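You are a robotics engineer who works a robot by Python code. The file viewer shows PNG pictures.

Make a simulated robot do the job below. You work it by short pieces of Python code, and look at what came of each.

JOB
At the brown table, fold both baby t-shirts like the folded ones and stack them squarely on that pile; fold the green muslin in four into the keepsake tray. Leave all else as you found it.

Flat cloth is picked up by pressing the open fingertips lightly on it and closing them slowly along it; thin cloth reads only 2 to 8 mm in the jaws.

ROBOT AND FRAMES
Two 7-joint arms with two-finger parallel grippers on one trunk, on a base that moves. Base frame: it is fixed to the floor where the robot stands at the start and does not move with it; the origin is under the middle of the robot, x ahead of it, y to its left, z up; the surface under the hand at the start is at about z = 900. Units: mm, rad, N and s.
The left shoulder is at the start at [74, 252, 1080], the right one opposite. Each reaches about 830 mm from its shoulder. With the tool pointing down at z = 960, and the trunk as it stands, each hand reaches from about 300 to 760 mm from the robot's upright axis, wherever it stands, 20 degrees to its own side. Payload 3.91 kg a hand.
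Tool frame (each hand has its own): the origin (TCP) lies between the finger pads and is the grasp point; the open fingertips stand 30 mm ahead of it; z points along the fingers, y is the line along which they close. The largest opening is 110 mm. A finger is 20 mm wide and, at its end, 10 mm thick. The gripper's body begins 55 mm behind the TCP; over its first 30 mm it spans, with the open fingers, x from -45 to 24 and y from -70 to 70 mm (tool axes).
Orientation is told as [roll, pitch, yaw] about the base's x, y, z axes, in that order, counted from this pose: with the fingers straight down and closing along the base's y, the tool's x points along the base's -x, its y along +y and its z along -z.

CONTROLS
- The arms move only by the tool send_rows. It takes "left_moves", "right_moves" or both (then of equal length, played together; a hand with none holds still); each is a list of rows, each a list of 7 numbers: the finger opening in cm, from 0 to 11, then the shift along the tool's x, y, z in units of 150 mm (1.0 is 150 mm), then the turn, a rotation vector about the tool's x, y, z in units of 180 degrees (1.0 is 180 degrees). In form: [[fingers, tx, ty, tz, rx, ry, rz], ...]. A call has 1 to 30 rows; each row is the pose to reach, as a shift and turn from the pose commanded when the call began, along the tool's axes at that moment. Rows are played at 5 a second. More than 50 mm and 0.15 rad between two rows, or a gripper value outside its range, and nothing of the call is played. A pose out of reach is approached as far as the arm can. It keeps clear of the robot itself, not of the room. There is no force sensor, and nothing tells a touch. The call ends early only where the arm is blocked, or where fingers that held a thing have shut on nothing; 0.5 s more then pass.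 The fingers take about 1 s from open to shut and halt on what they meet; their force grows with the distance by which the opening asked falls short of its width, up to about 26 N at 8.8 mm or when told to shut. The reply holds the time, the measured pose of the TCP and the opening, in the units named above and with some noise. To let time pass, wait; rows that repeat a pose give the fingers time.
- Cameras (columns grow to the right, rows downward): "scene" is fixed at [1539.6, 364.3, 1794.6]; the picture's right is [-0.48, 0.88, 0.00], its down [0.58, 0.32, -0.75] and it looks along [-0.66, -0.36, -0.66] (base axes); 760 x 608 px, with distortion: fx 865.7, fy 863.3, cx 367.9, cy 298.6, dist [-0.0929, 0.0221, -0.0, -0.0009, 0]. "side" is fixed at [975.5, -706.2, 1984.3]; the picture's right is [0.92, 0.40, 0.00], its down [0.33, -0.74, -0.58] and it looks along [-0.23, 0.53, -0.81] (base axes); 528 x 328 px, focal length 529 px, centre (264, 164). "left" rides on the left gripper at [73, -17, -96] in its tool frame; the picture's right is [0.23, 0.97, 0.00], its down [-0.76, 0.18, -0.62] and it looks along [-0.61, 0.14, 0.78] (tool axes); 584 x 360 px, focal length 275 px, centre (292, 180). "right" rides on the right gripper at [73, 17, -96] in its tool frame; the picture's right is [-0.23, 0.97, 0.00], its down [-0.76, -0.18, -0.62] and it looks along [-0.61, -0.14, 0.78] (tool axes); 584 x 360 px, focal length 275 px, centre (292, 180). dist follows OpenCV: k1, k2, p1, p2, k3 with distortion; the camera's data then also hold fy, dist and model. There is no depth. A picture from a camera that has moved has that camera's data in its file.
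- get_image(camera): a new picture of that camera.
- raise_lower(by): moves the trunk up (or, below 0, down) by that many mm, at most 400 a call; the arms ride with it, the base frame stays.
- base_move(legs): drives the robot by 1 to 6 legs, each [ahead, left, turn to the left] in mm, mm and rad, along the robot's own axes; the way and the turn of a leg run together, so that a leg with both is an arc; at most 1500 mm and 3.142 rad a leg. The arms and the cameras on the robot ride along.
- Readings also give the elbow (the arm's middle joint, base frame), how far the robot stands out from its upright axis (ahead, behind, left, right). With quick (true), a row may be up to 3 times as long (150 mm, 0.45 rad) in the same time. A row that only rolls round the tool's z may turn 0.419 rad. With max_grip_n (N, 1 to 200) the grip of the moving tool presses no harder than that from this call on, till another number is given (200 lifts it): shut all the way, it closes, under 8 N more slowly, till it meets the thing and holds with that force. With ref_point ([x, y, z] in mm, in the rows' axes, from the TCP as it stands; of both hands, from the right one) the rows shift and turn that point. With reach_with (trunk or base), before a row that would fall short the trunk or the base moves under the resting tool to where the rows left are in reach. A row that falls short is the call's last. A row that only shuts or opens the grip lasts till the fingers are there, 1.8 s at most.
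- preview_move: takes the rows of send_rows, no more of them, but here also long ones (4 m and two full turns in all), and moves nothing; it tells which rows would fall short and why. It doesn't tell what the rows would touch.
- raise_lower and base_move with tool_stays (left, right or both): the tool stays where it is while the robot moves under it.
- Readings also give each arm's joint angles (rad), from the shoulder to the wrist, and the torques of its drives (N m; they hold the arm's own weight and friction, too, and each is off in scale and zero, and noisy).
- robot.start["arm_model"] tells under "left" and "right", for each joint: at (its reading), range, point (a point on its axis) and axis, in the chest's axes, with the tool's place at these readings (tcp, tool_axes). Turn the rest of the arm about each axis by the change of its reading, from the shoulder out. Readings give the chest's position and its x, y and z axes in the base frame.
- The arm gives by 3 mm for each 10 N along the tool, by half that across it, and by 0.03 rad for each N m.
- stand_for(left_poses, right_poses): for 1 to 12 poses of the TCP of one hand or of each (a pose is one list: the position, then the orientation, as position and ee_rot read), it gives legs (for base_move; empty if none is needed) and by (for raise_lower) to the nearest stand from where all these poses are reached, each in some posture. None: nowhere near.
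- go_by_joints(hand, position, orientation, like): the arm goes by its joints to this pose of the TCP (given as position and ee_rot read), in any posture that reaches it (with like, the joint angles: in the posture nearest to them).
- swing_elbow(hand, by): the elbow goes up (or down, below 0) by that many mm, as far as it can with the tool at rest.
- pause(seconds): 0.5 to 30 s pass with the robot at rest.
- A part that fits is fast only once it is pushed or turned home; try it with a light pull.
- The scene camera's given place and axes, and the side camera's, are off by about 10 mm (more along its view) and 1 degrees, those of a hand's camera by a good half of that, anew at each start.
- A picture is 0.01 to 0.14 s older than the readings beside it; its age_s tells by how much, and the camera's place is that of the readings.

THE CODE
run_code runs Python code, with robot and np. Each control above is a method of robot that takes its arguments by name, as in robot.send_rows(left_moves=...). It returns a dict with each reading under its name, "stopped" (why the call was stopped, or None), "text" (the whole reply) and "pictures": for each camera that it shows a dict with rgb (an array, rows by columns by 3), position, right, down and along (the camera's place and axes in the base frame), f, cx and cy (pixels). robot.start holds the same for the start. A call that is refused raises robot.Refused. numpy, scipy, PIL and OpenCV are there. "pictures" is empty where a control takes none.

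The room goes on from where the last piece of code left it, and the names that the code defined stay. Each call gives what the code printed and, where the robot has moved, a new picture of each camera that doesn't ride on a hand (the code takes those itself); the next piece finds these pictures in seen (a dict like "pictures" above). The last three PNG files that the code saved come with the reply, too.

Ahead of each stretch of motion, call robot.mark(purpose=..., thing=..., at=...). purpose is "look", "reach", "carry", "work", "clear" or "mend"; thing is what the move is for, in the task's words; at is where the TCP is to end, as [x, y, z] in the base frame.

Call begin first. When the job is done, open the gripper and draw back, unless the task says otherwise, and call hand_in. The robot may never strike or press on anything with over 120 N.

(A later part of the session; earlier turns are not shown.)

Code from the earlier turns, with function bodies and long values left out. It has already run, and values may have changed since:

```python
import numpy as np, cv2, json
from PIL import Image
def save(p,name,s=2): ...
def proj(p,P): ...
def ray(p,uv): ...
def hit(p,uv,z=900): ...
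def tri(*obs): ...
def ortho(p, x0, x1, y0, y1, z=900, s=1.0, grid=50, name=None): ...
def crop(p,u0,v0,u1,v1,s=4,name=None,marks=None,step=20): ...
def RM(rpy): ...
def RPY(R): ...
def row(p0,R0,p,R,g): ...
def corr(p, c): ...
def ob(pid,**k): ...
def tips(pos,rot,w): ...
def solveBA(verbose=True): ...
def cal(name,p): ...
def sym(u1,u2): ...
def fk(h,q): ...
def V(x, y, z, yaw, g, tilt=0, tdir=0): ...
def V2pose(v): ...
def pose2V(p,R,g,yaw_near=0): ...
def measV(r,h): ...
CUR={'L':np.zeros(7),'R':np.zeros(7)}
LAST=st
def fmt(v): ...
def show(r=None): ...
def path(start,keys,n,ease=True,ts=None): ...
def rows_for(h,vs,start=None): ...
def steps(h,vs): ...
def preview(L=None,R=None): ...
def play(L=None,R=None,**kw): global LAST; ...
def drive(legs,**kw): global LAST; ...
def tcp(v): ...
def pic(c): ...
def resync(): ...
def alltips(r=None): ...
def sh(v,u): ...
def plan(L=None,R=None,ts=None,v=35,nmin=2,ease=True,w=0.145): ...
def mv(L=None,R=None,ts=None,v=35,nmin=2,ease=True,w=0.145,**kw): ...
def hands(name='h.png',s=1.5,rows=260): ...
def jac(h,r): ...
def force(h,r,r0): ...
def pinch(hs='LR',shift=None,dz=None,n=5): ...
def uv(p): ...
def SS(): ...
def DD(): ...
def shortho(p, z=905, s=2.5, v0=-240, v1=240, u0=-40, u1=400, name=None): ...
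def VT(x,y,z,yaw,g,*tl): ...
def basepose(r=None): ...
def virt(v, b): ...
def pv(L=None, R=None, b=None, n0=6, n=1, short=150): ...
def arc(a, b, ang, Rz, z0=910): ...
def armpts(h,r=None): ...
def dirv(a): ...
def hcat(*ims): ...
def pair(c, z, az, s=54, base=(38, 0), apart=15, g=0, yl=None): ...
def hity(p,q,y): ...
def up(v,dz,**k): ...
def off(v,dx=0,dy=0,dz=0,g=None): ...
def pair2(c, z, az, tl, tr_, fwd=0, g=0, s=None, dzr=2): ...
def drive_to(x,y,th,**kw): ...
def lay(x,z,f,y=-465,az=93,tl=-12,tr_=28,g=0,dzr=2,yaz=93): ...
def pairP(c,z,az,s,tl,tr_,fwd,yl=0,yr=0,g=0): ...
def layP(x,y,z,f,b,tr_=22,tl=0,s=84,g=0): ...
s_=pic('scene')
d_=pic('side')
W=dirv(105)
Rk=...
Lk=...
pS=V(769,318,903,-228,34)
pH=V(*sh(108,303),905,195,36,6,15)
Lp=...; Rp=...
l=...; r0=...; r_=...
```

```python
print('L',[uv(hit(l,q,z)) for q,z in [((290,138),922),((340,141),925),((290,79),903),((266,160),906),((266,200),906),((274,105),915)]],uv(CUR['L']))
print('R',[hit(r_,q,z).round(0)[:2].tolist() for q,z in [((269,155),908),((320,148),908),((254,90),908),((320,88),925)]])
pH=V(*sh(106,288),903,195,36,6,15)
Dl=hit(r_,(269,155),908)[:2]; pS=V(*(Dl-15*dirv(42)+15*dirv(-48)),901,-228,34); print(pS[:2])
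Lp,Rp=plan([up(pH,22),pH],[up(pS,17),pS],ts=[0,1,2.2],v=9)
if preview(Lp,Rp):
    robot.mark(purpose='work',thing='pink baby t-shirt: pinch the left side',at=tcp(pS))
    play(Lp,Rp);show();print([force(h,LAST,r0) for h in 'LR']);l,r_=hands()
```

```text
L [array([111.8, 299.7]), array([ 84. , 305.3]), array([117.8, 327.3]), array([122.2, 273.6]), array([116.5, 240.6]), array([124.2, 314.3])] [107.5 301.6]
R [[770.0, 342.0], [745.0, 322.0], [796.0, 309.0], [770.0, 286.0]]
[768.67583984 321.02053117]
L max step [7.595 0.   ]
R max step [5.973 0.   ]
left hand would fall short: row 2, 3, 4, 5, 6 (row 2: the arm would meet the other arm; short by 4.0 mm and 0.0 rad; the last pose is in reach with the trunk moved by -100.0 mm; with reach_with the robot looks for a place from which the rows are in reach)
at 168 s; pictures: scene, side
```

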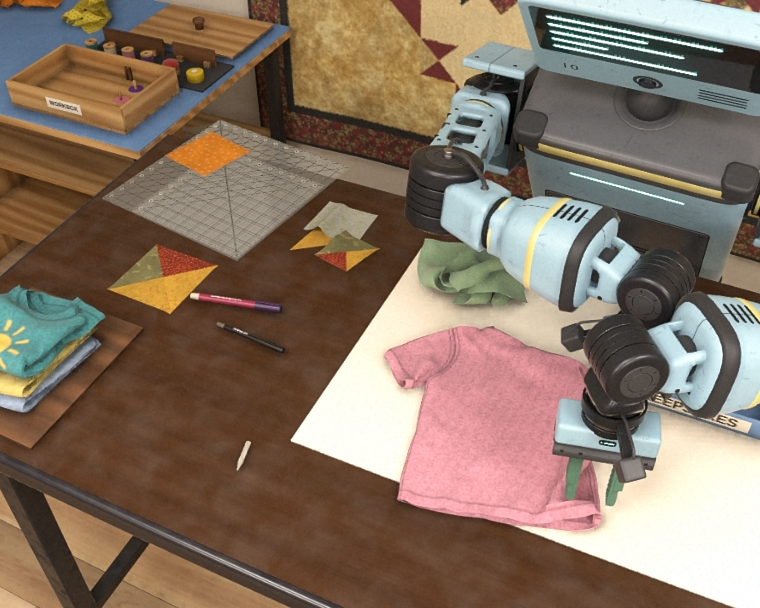

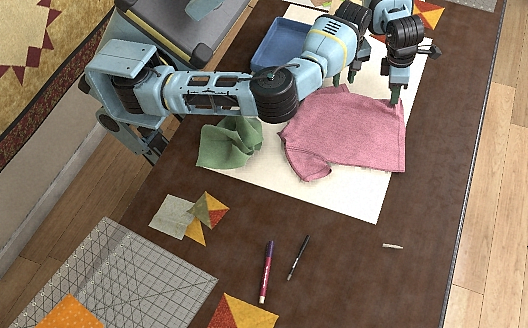

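```python
pH=V(*sh(108,288),903.5,195,36,-7,15); pS=V(769,320,901.5,-228,34,6,132)
Lp,Rp=plan([up(pH,24),pH],[up(pS,19),pS],ts=[0,1.2,2.2],v=9)
if preview(Lp,Rp):
    robot.mark(purpose='work',thing='pink baby t-shirt: pinch the left side',at=tcp(pS))
    play(Lp,Rp);show();print([force(h,LAST,r0) for h in 'LR']);l,r_=hands()
```

```text
L max step [8.701 0.08 ]
R max step [6.701 0.037]
every row is in reach
t 169.2 stopped None base [289.5, 215.4, -0.0] chest [344.2, 218.4, 1089.1]
  L tip(903.1,325.1,906.9) yaw 194.9 tilt 7.2@-164 g 36.0 err [-0.2  0.2  3.4] q [2.16, 0.26, -1.49, 1.03, -1.47, 1.73, 1.05] tq [19.92, -0.68, 6.76, 0.44, -0.22, 0.26, -0.06]
  R tip(768.2,320.0,905.0) yaw -227.5 tilt 5.8@123 g 33.0 err [-0.8  0.   3.5] q [2.22, -0.03, -1.57, 1.35, -1.4, 1.52, 2.2] tq [14.88, 0.66, 6.62, -0.29, 0.19, -0.02, 0.01]
[array([ 2.2, -0.2,  4.1]), array([ 1.2, -1.2,  6.3])]
at 169 s; pictures: scene, side, h.png
```

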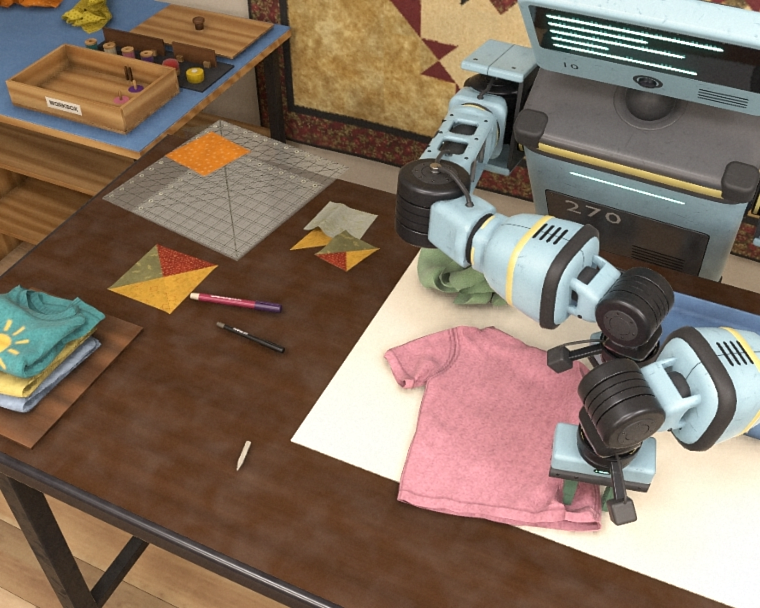

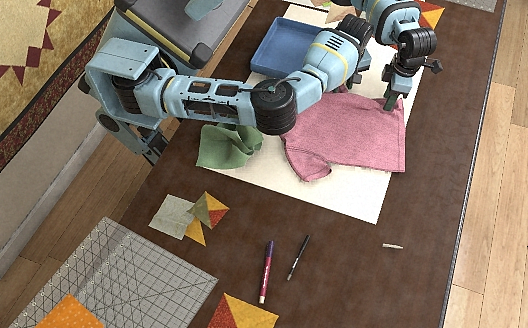

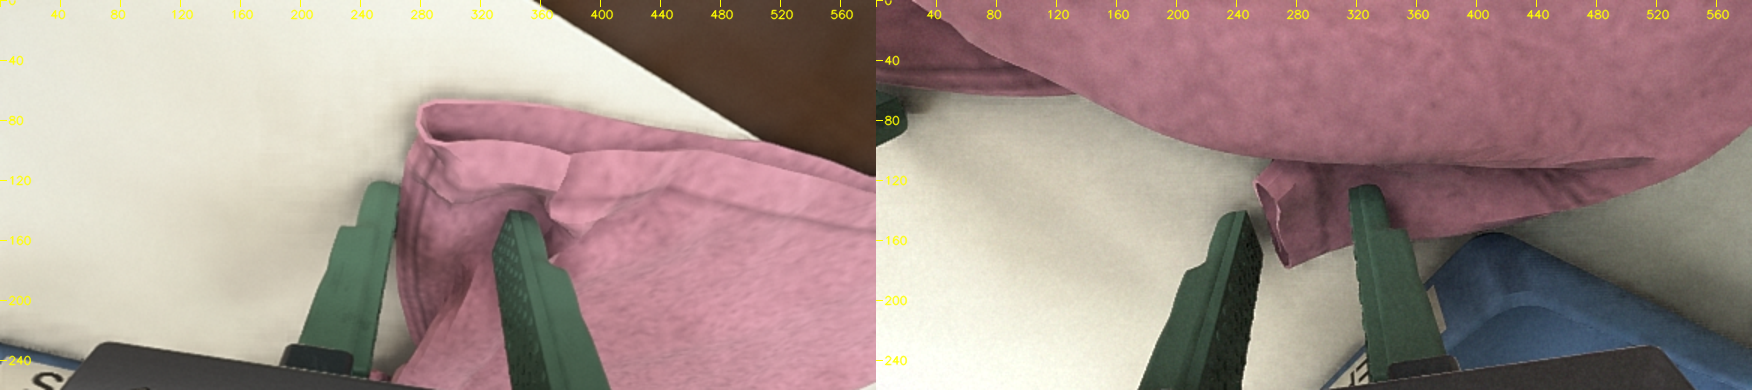

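```python
pinch(shift={'L':-2*W,'R':-7*dirv(42)},n=4);show()
Rk=[V(*sh(146,132),955,-208,0,16,25),V(*sh(130,112),1005,-182,0,26,15),V(*sh(108,112),1038,-168,0,30,15)]
Lk=[V(*sh(106,292),922,195,0,-2,15),V(*sh(98,298),948,195,0,5,15),V(*sh(86,306),968,195,0,10,15)]
Lp,Rp=plan(Lk,Rk,ts=range(4),v=20)
if LAST['left_gripper_width']>1.5 and LAST['right_gripper_width']>1.5 and preview(Lp,Rp):
    robot.mark(purpose='work',thing='pink baby t-shirt: lift the left half to straighten it',at=tcp(Rk[-1]))
    play(Lp,Rp);show();l,r_=hands(rows=300)
```

```text
t 170.9 stopped None base [289.5, 215.5, -0.0] chest [344.2, 218.6, 1089.0]
  L tip(903.4,323.0,906.9) yaw 194.8 tilt 7.2@-166 g 4.3 err [-0.3  0.1  3.4] q [2.16, 0.25, -1.49, 1.02, -1.47, 1.73, 1.05] tq [20.2, -1.42, 6.13, 0.71, -0.09, 0.06, 0.0]
  R tip(763.5,316.3,904.9) yaw -227.4 tilt 5.6@122 g 4.8 err [-0.3  1.   3.4] q [2.22, -0.01, -1.57, 1.38, -1.4, 1.52, 2.22] tq [15.07, 1.56, 6.74, -0.07, 0.32, 0.14, 0.06]
L max step [7.312 0.033]
R max step [15.175  0.136]
every row is in reach
t 174.3 stopped None base [289.4, 215.4, -0.0] chest [345.0, 218.4, 1090.0]
  L tip(926.8,308.1,968.8) yaw 194.7 tilt 9.4@16 g 4.3 err [ 0.5 -0.2  0.8] q [2.28, 0.25, -1.51, 1.17, -1.62, 1.66, 1.17] tq [22.53, -0.21, 7.4, -0.38, -0.44, -0.03, -0.05]
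  R tip(731.6,278.0,1037.2) yaw -167.7 tilt 30.8@15 g 4.6 err [-1.6 -1.3 -0.8] q [2.56, 0.16, -1.51, 1.94, -1.65, 1.51, 1.6] tq [13.85, 2.92, 8.8, -2.88, -0.23, -0.16, 0.02]
at 174 s; pictures: scene, side, h.png
```

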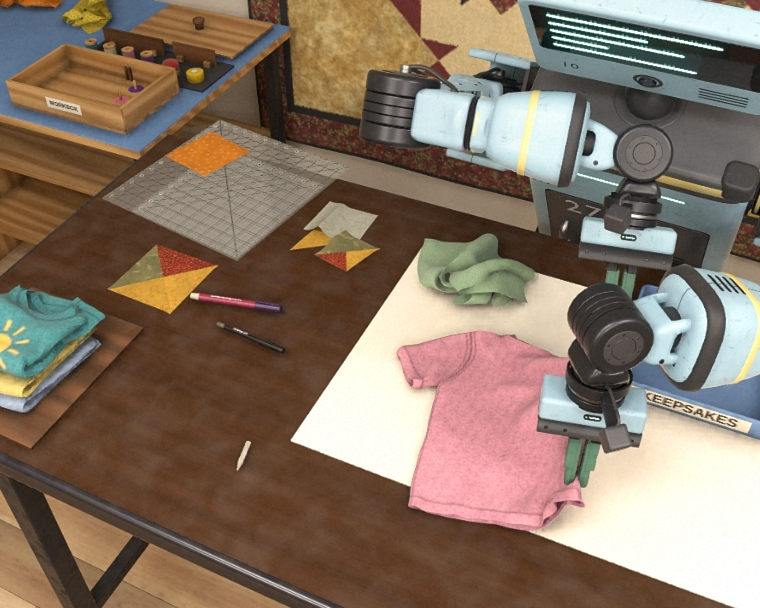

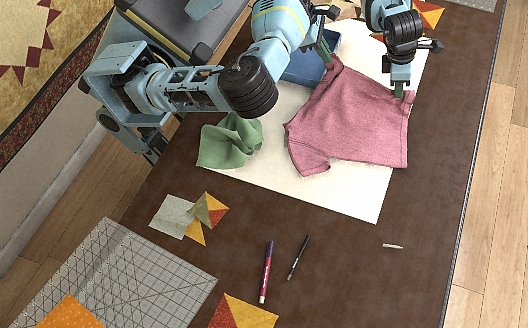

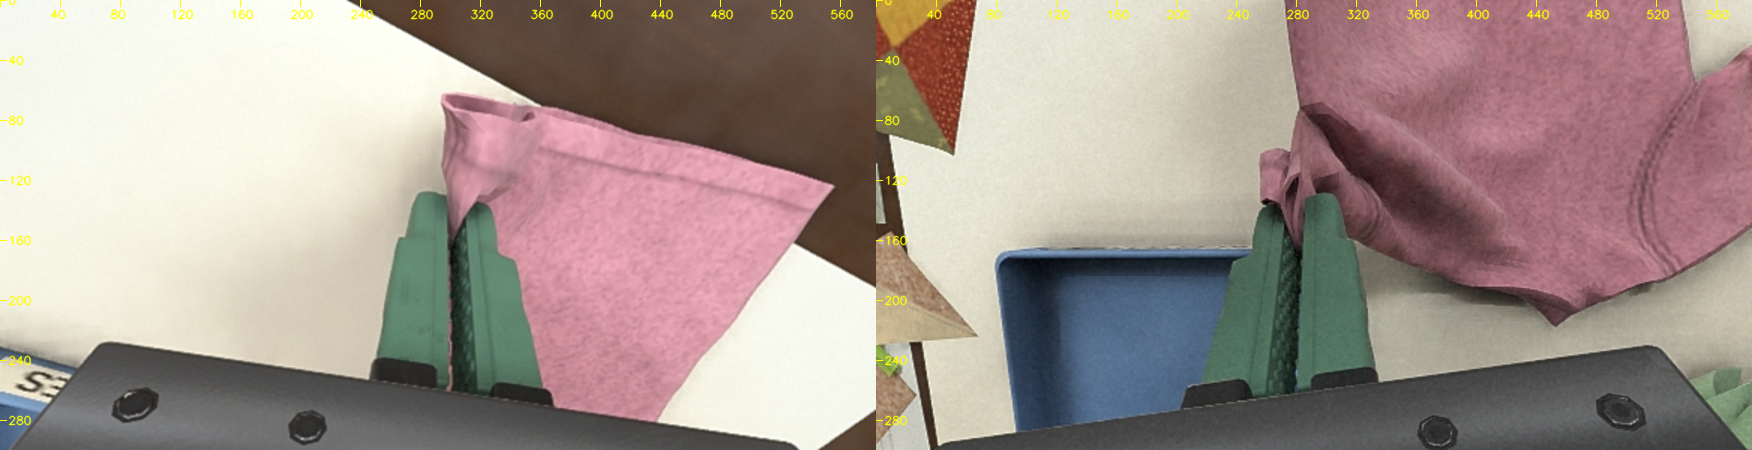

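```python
s_=SS();d_=DD()
Image.fromarray(hcat(crop(r_,240,40,560,230,3.4),crop(d_,275,45,365,160,5.6))).save('a.png')
for nm,o in [('collarR',[(s_,(514,335)),(r_,(453,216))]),('RD',[(s_,(398,350)),(d_,(303,177))]),('Rarmpit',[(s_,(438,386)),(r_,(545,57))]),('Rhem',[(s_,(409,506)),(d_,(407,167)),(l,(555,124))])]:
    X,e=tri(*o);print(nm,X,e,uv(X))
```

```text
collarR [663.2 136.6 901.3] [1.7, 1.7] [-11.7   7.4]
RD [7.757e+02 6.000e-01 9.062e+02] [2.7, 2.7] [-172.2   80.9]
Rarmpit [808.1  79.4 904.9] [1.0, 1.0] [-104.5  132.6]
Rhem [1007.2  129.8  909. ] [1.4, 3.1, 4.0] [-107.3  337.9]
at 174 s; pictures: a.png
```

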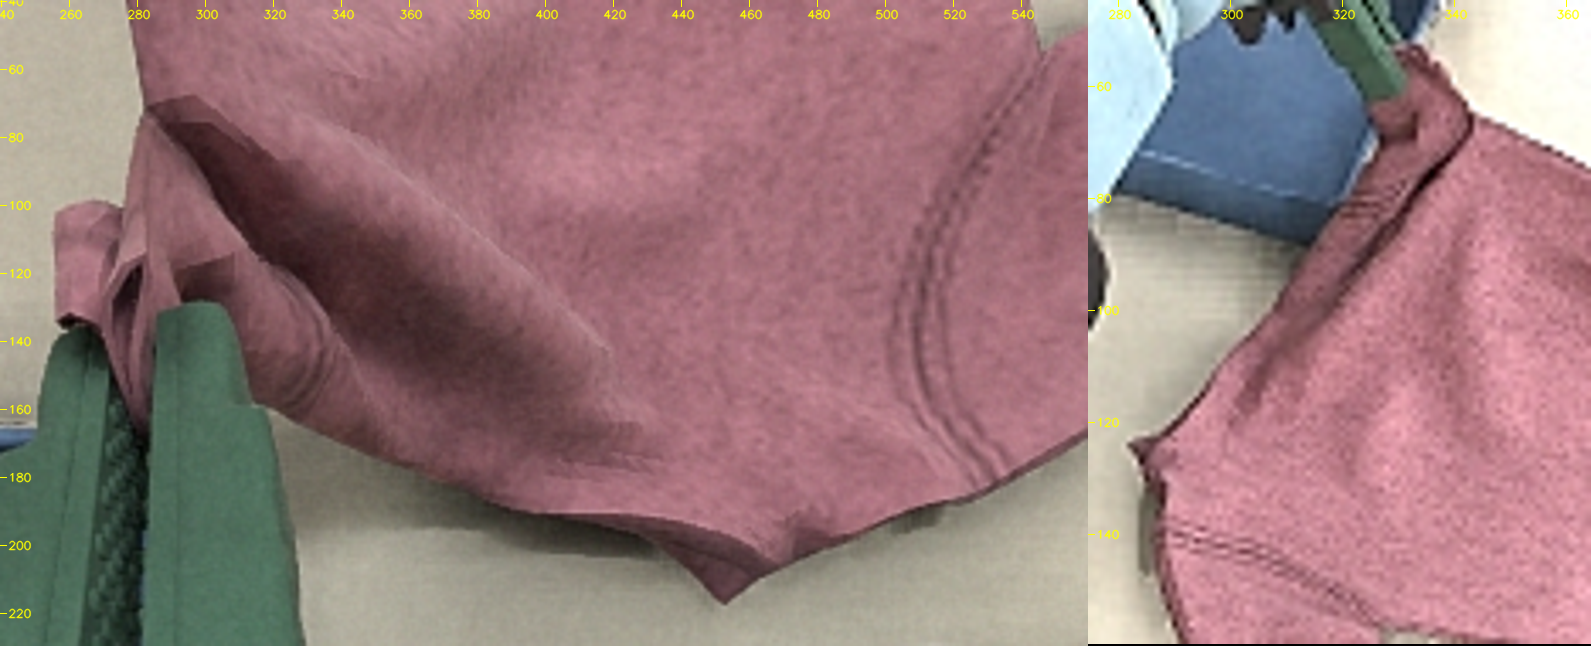

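```python
Rk=[V(*sh(70,102),1068,-166,0,24,15),V(*sh(18,96),1086,-165,0,20,15)]
Lk=[V(*sh(62,304),994,195,0,12,15),V(*sh(26,304),1012,195,0,14,15)]
Lp,Rp=plan(Lk,Rk,ts=range(3),v=22)
if preview(Lp,Rp):
    play(Lp,Rp);show();l,r_=hands(rows=300)
    s_=pic('scene');d_=pic('side');Image.fromarray(hcat(crop(s_,390,270,600,450,4),crop(d_,275,45,365,160,6))).save('a.png')
```

```text
L max step [1.537e+01 1.400e-02]
R max step [21.369  0.04 ]
every row is in reach
t 176.1 stopped None base [289.4, 215.4, -0.0] chest [345.0, 218.9, 1089.5]
  L tip(940.0,250.3,1012.8) yaw 194.8 tilt 13.2@16 g 4.3 err [0.1 0.5 0.8] q [2.36, 0.05, -1.5, 0.94, -1.64, 1.69, 1.14] tq [22.01, 1.16, 6.37, -0.4, -0.83, -0.19, 0.0]
  R tip(739.0,187.8,1084.3) yaw -164.6 tilt 21.2@16 g 4.6 err [-2.  -0.4 -1.7] q [2.59, 0.4, -1.42, 1.92, -1.4, 1.62, 1.29] tq [14.8, 0.73, 8.63, -3.35, 0.12, 0.13, 0.08]
at 177 s; pictures: scene, side, h.png, a.png
```

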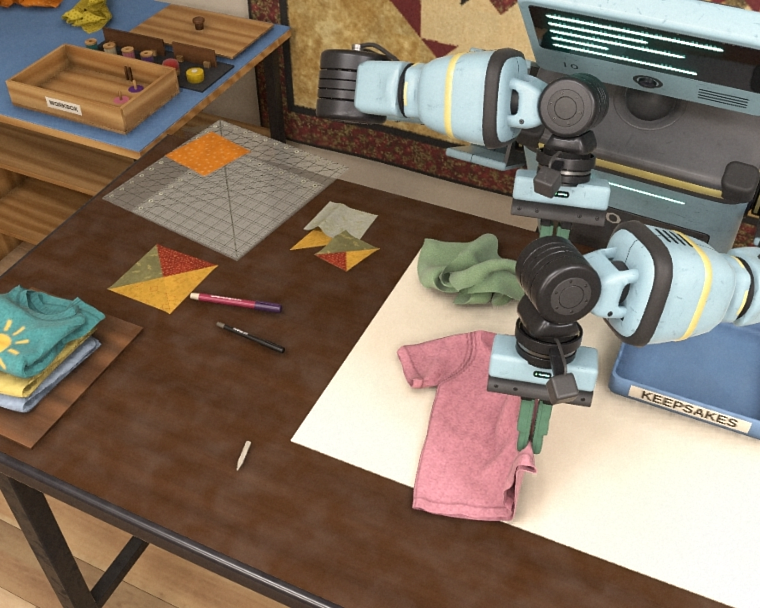

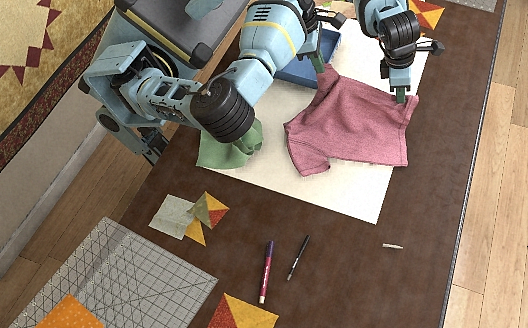

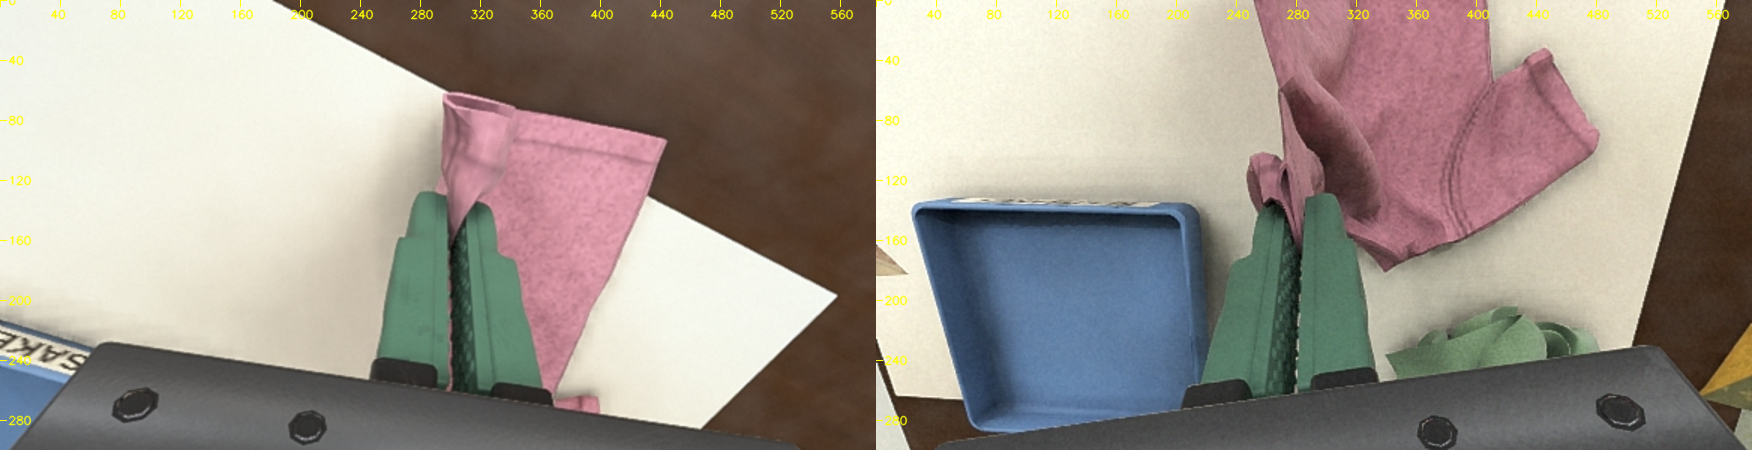

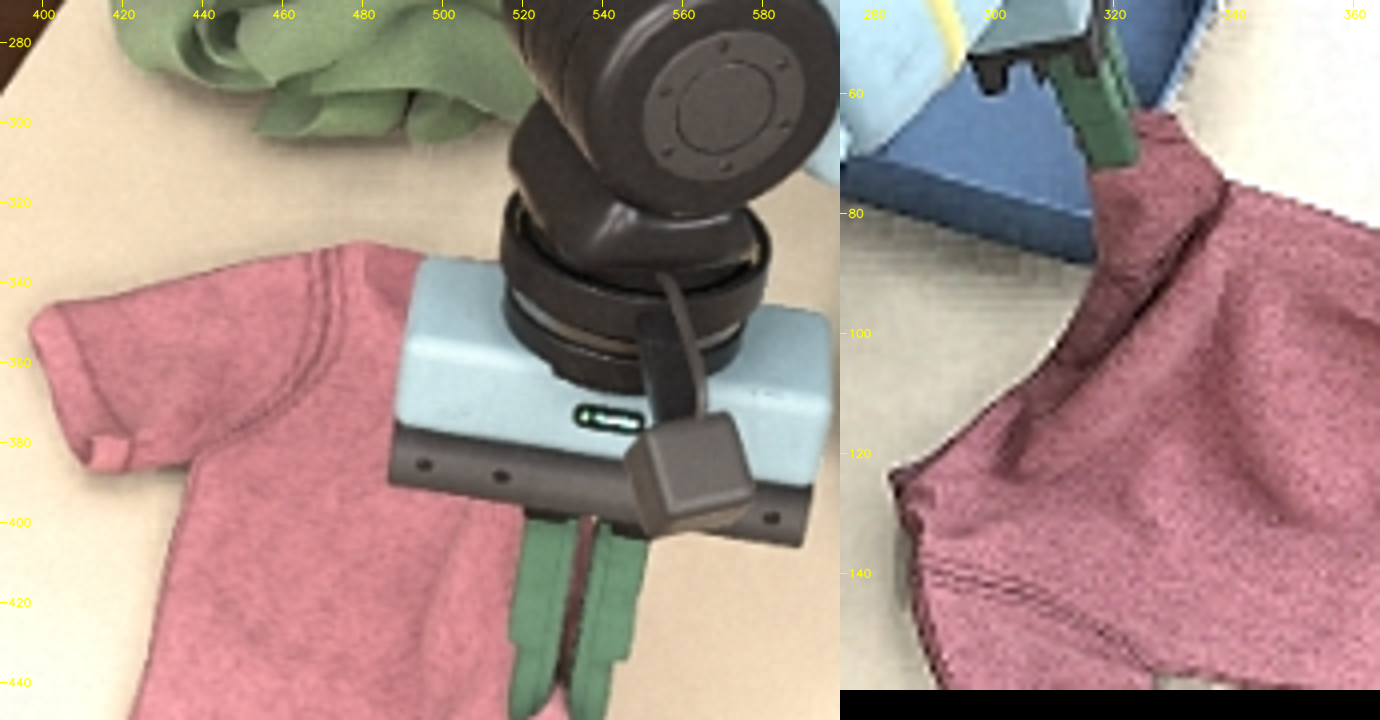

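```python
Rk=[V(*sh(2,50),1092,-165,0,12,15),V(*sh(-12,8),1088,-165,0,4,15)]
Lk=[V(*sh(16,252),1004,195,0,10,15),V(*sh(8,205),985,195,0,4,15)]
Lp,Rp=plan(Lk,Rk,ts=range(3),v=24)
if preview(Lp,Rp):
    robot.mark(purpose='mend',thing='pink baby t-shirt: collar curled under',at=tcp(Rk[-1]))
    play(Lp,Rp);show();l,r_=hands(rows=300)
    s_=pic('scene');d_=pic('side');Image.fromarray(hcat(crop(s_,390,220,600,450,3.2),crop(d_,255,45,365,160,6))).save('a.png')
```

```text
L max step [20.397  0.038]
R max step [17.794  0.057]
every row is in reach
t 178.5 stopped None base [289.5, 215.4, -0.0] chest [345.1, 218.6, 1089.8]
  L tip(849.6,207.0,987.3) yaw 194.9 tilt 3.6@17 g 4.3 err [0.7 0.3 2.3] q [2.32, 0.08, -1.48, 1.22, -1.48, 1.74, 1.41] tq [20.08, 1.07, 7.56, -0.24, -0.61, 0.12, 0.09]
  R tip(662.5,134.6,1084.5) yaw -164.7 tilt 5.0@17 g 4.6 err [-1.3 -1.8 -3.5] q [2.6, 0.51, -1.36, 2.01, -1.07, 1.74, 1.32] tq [12.81, -0.08, 7.77, -3.66, 0.43, 0.2, 0.01]
at 179 s; pictures: scene, side, h.png, a.png
```

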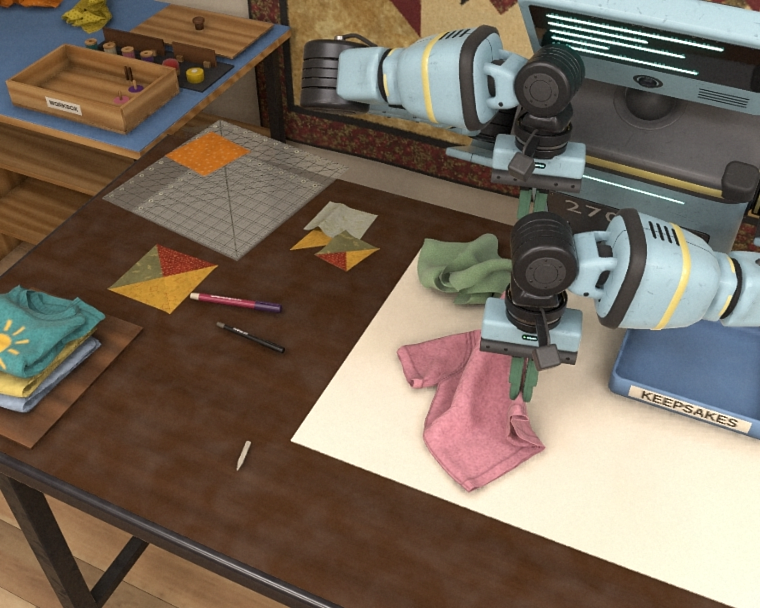

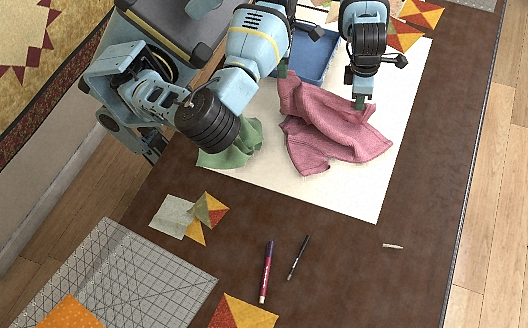

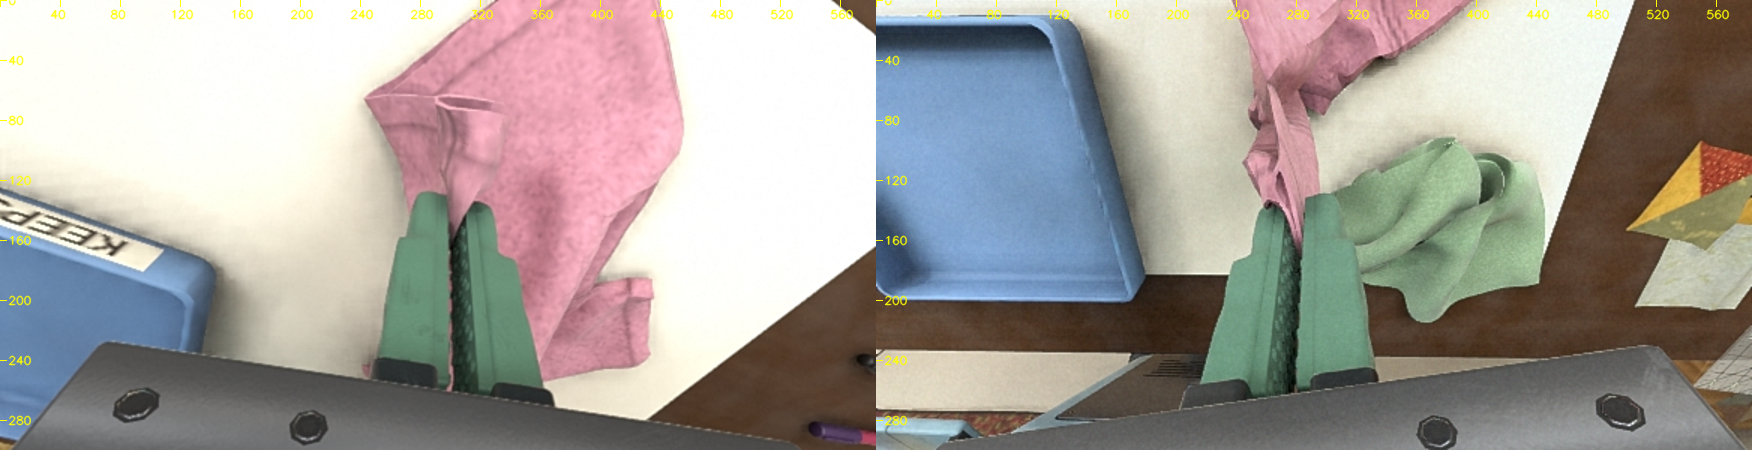

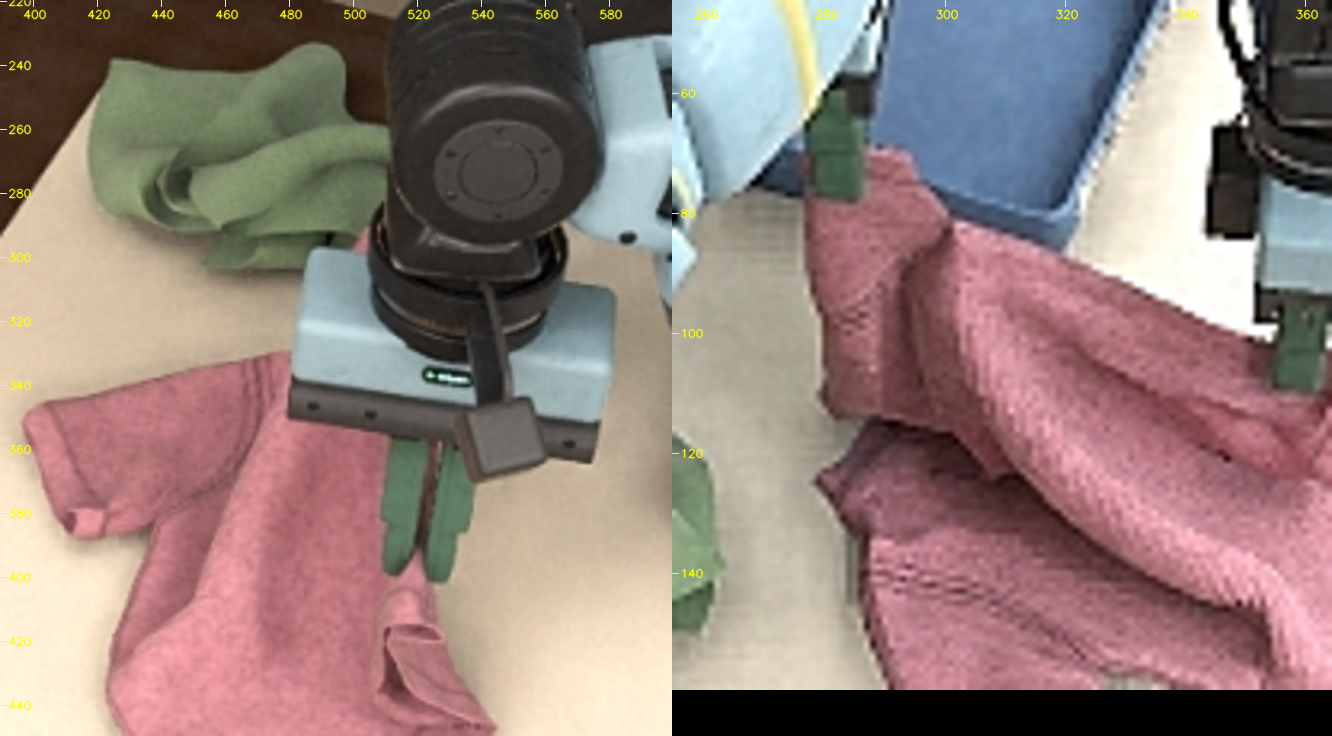

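```python
Rk=[V(725,135,1165,-160,0,14,10),V(805,120,1228,-135,0,30,0),V(900,115,1255,-102,0,44,0)]
Lk=[V(900,222,1090,200,0,14,5),V(935,258,1158,225,0,30,-4),V(930,303,1190,258,0,42,-2)]
Lp,Rp=plan(Lk,Rk,ts=range(4),v=30);print(len(Lp))
if preview(Lp,Rp):
    robot.mark(purpose='mend',thing='pink baby t-shirt: lift it to lay it out again',at=tcp(Rk[-1]))
    play(Lp,Rp);show();l,r_=hands(rows=300)
```

```text
16
L max step [21.978  0.145]
R max step [23.1    0.145]
every row is in reach
t 182.5 stopped None base [289.5, 215.4, -0.0] chest [345.0, 218.7, 1089.8]
  L tip(932.8,303.8,1191.0) yaw 257.9 tilt 41.5@-2 g 4.3 err [2.8 0.8 1. ] q [2.59, 0.34, -1.41, 1.38, -1.8, 1.58, 2.38] tq [18.96, 0.52, 8.67, -2.52, -0.6, -0.19, -0.11]
  R tip(895.4,114.8,1255.7) yaw -101.5 tilt 44.9@1 g 4.6 err [-4.6 -0.2  0.7] q [2.72, 0.39, -1.39, 1.42, -1.75, 1.65, -0.35] tq [15.29, 1.31, 7.39, -2.52, -0.56, -0.45, 0.09]
at 183 s; pictures: scene, side, h.png
```

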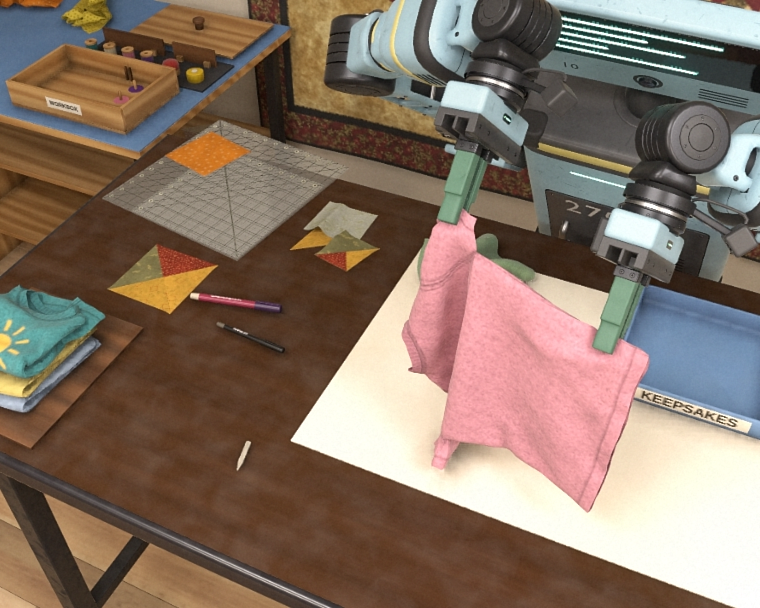

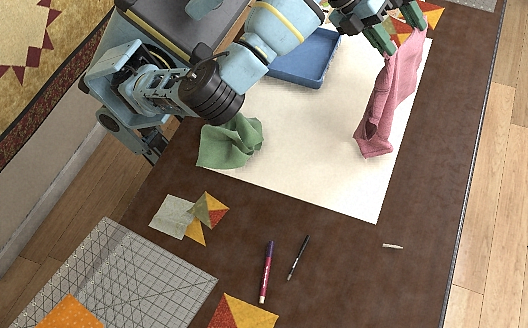

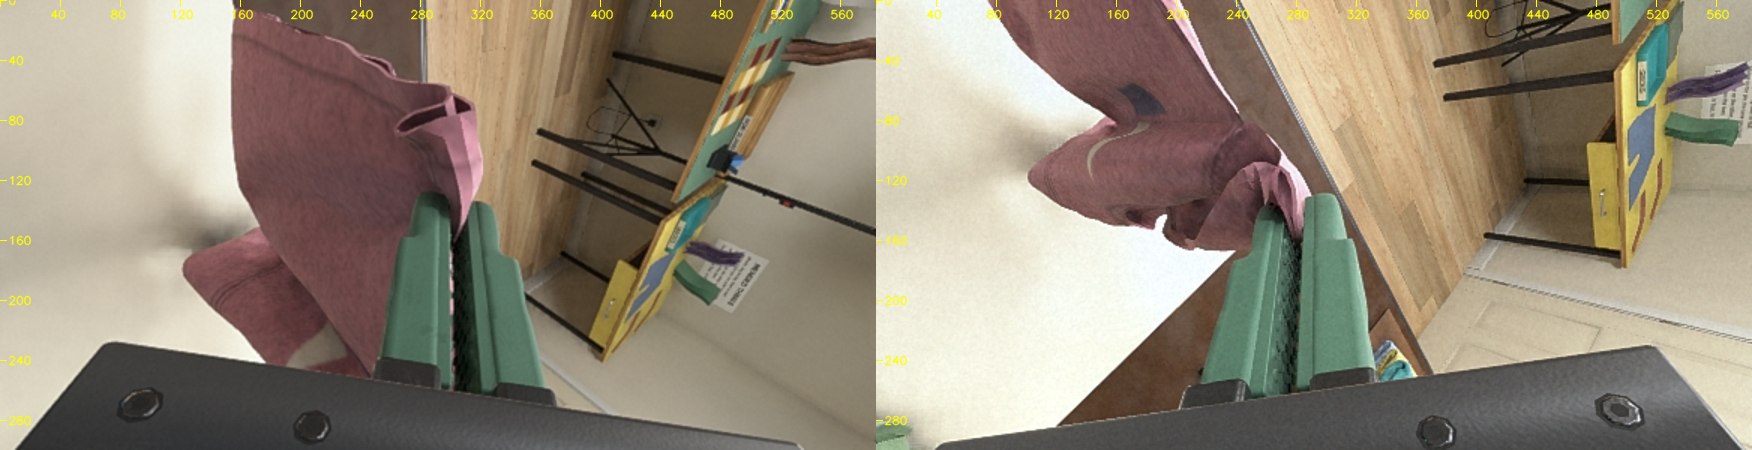

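```python
s_=SS();d_=DD()
Image.fromarray(hcat(crop(s_,385,195,525,485,2.8),crop(d_,340,20,435,165,5.5),crop(r_,90,30,310,190,4))).save('a.png')
```

```text
at 183 s; pictures: a.png
```

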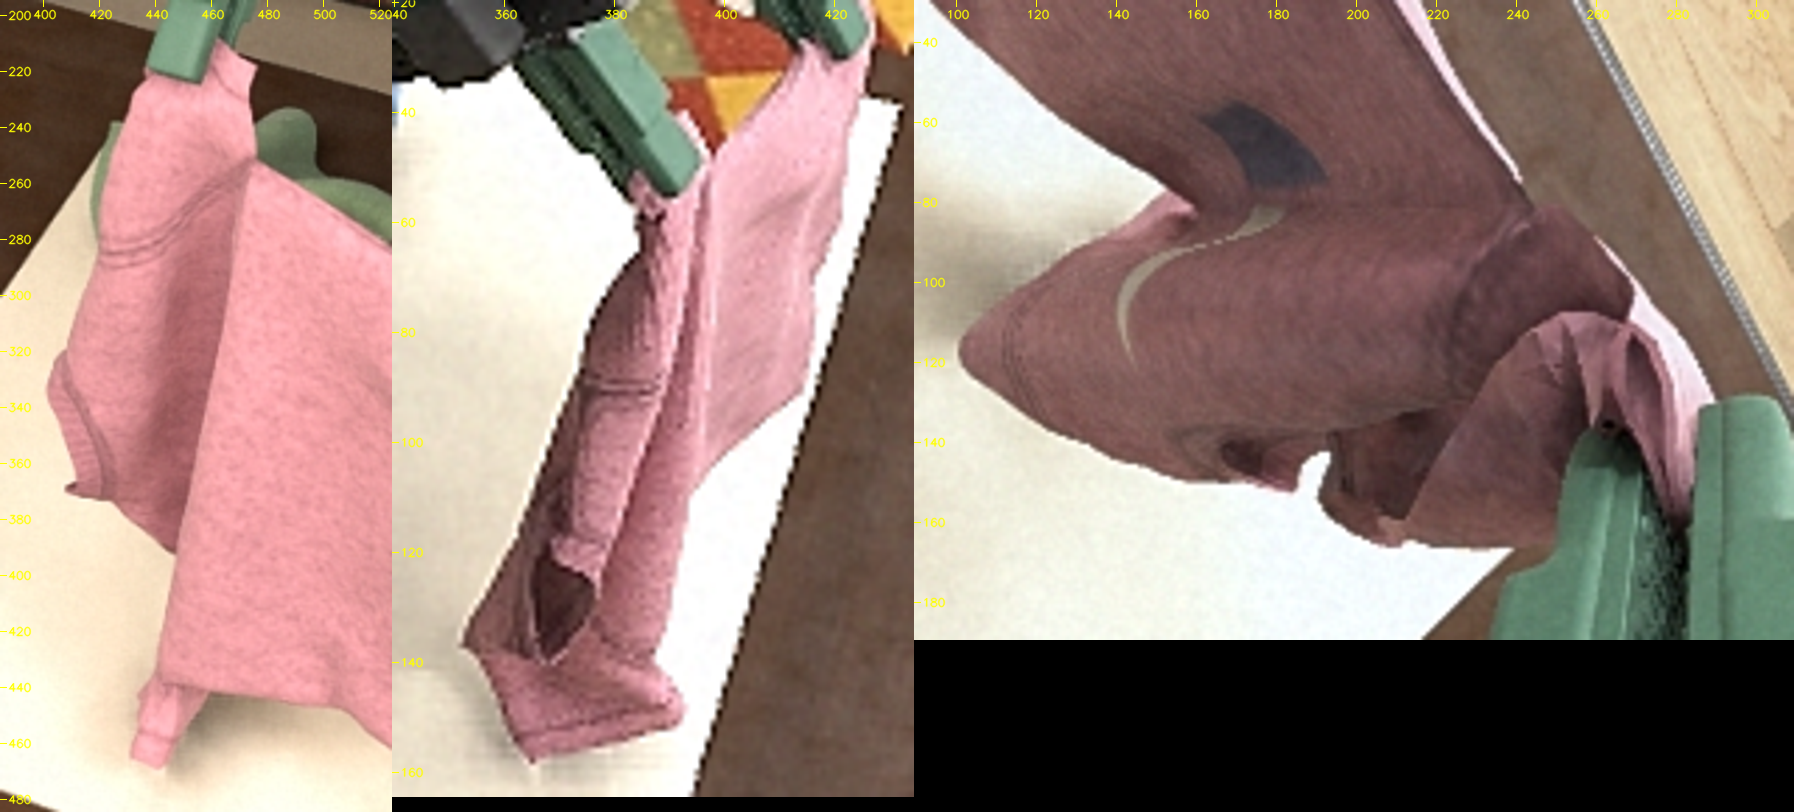

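```python
print(tri((s_,(438,467)),(d_,(392,149))),tri((s_,(408,369)),(d_,(367,140)),(r_,(184,152))),tri((s_,(588,511)),(d_,(414,90))))
resync()
def two(xr,yr,zr,dx,dz,f,b=0):
    dy=np.sqrt(max(205**2-dx**2-dz**2,1))
    return V(xr+dx,yr+dy,zr+dz,268,0,f,0),V(xr,yr,zr,-92+b,0,f,0)
K=[two(985,70,1258,4,-62,58),two(1045,30,1232,-8,-62,66,5),two(1020,35,1170,0,-58,60,12),two(935,70,1105,22,-52,46,20),two(840,125,1045,38,-50,32,24)]
K2=[two(760,160,1005,36,-56,22,16),two(715,172,975,42,-50,14,8)]
Lp,Rp=plan([k[0] for k in K],[k[1] for k in K],ts=[0,10,18,24,35,47],v=28);print(len(Lp))
print(pv([k[0] for k in K+K2],[k[1] for k in K+K2],n0=3,n=3,short=250))
if preview(Lp,Rp):
    robot.mark(purpose='carry',thing='pink baby t-shirt: lay it out flat',at=tcp(K2[-1][1]))
    play(Lp,Rp);show();l,r_=hands(rows=300)
```

```text
(array([955.8, 145. , 936.8]), [0.1, 0.1]) (array([ 896.1,   74.1, 1023.6]), [1.7, 2.7, 3.6]) (array([957.1, 330.4, 968.1]), [0.5, 0.5])
26
every row is in reach
L max step [24.04   0.054]
R max step [27.186  0.07 ]
every row is in reach
t 190.9 stopped None base [289.5, 215.4, -0.0] chest [345.1, 218.6, 1089.5]
  L tip(876.1,319.4,995.2) yaw 267.8 tilt 31.4@-1 g 4.2 err [-1.9 -0.7  0.2] q [2.33, 0.52, -1.52, 1.83, -1.88, 1.53, 2.84] tq [18.68, -0.98, 8.71, -1.3, -0.68, 0.13, -0.09]
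  R tip(843.1,125.3,1044.4) yaw -67.8 tilt 32.8@1 g 4.5 err [ 3.1  0.3 -0.6] q [2.51, 0.52, -1.57, 1.9, -1.74, 1.53, -0.57] tq [15.92, 0.6, 8.82, -2.58, -0.37, -0.1, 0.03]
at 191 s; pictures: scene, side, h.png
```

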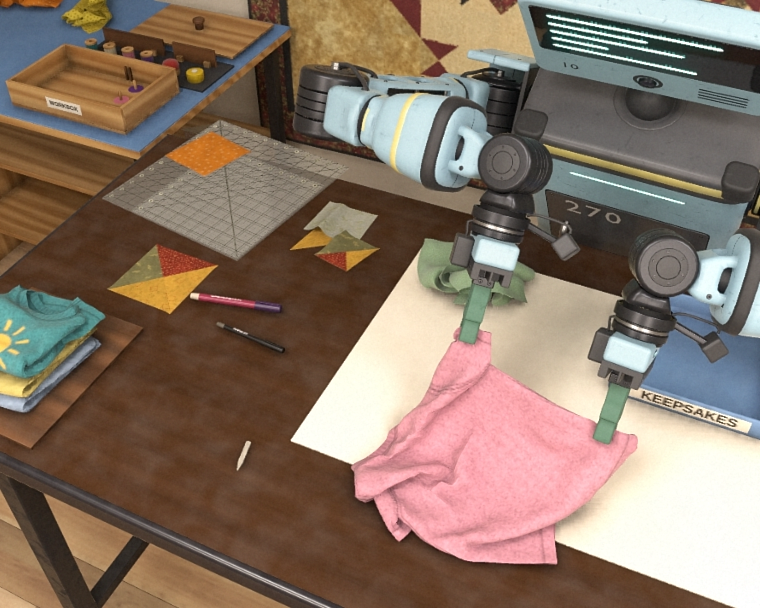

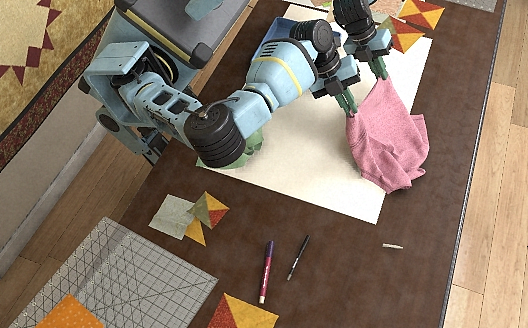

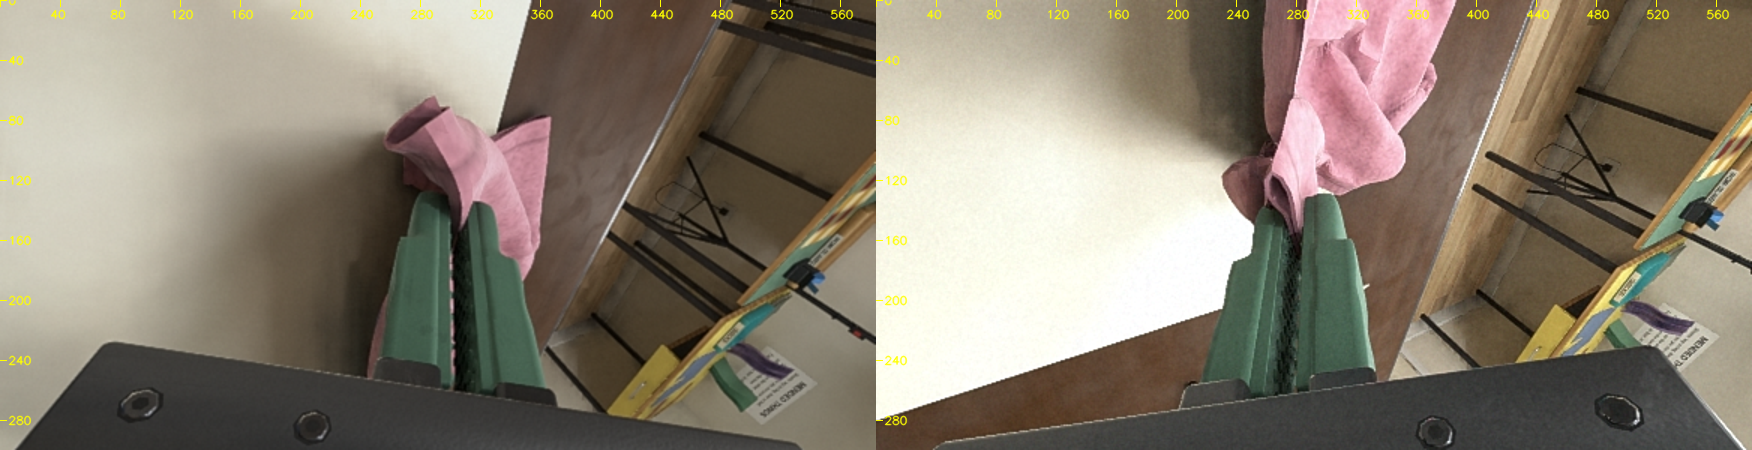

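```python
s_=SS();d_=DD()
Image.fromarray(hcat(crop(s_,335,320,645,580,3.2),crop(d_,335,70,440,205,6))).save('a.png')
```

```text
at 191 s; pictures: a.png
```

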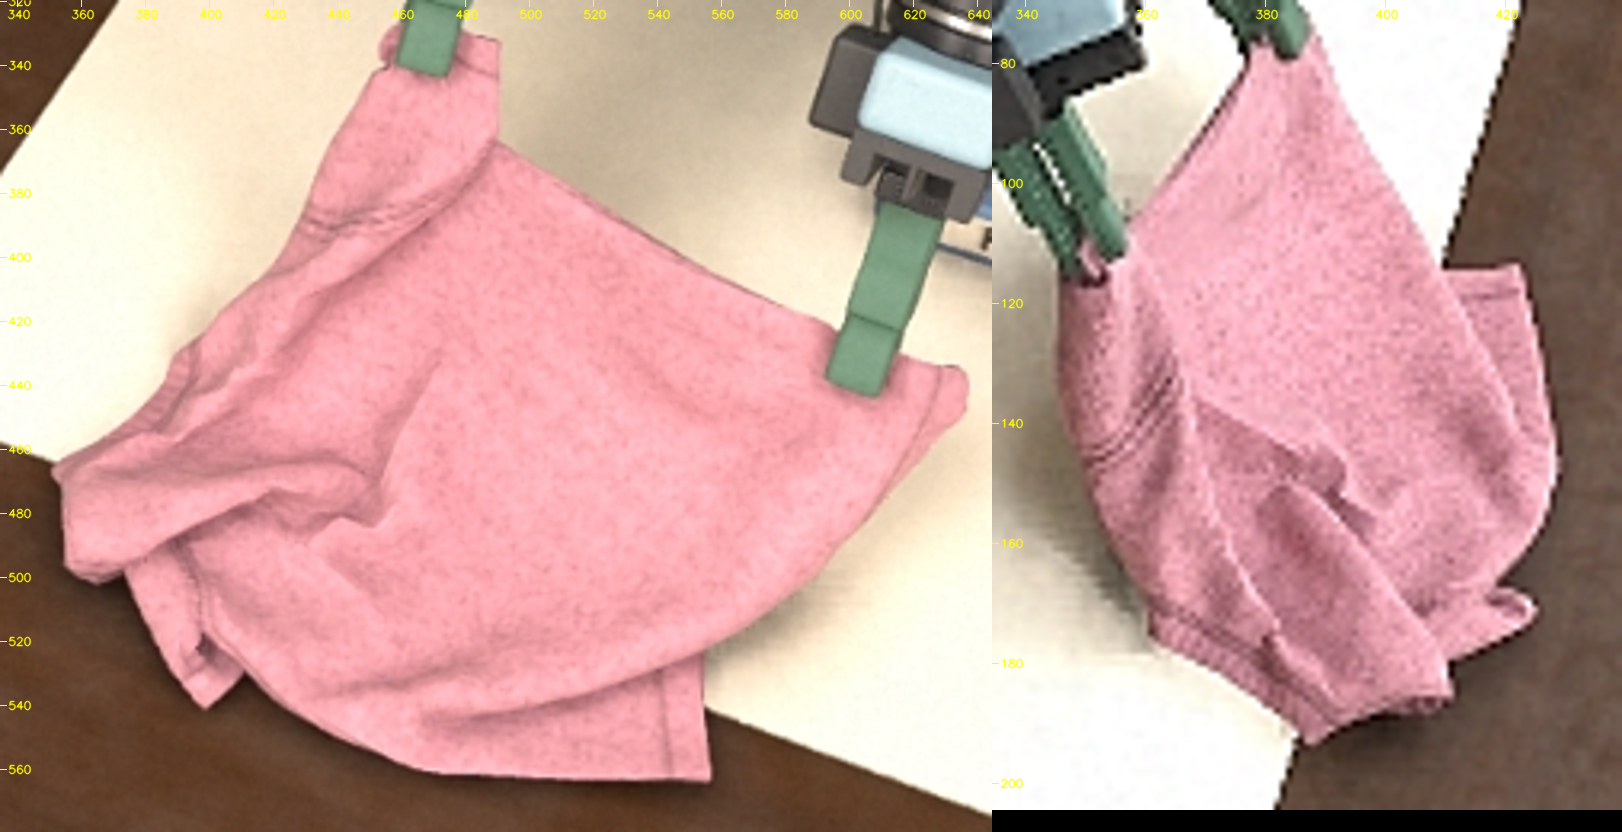

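```python
K2=[two(760,150,1000,42,-52,22,16),two(700,168,972,48,-46,12,8)]
Lp,Rp=plan([k[0] for k in K2],[k[1] for k in K2],ts=[0,10,17],v=22);print(len(Lp))
if preview(Lp,Rp):
    play(Lp,Rp);show();l,r_=hands(rows=300);s_=pic('scene');d_=pic('side')
    Image.fromarray(hcat(ortho(s_,660,1100,-20,440,z=908,s=1.85),ortho(d_,660,1100,-20,440,z=908,s=1.85))).save('a.png')
```

```text
9
L max step [19.801  0.051]
R max step [21.279  0.066]
every row is in reach
t 193.4 stopped None base [289.4, 215.4, -0.0] chest [345.0, 218.9, 1089.5]
  L tip(746.1,362.0,927.5) yaw 267.8 tilt 11.5@-1 g 4.2 err [-1.9  0.   1.5] q [2.25, 0.7, -1.51, 2.13, -1.61, 1.61, 2.96] tq [16.18, -2.12, 7.41, -1.02, -0.21, 0.21, -0.1]
  R tip(703.8,168.3,969.5) yaw -83.7 tilt 12.7@2 g 4.5 err [ 3.8  0.3 -2.5] q [2.42, 0.42, -1.53, 2.1, -1.47, 1.58, 0.0] tq [13.85, 1.54, 8.59, -2.34, 0.03, -0.03, 0.04]
at 194 s; pictures: scene, side, h.png, a.png
```

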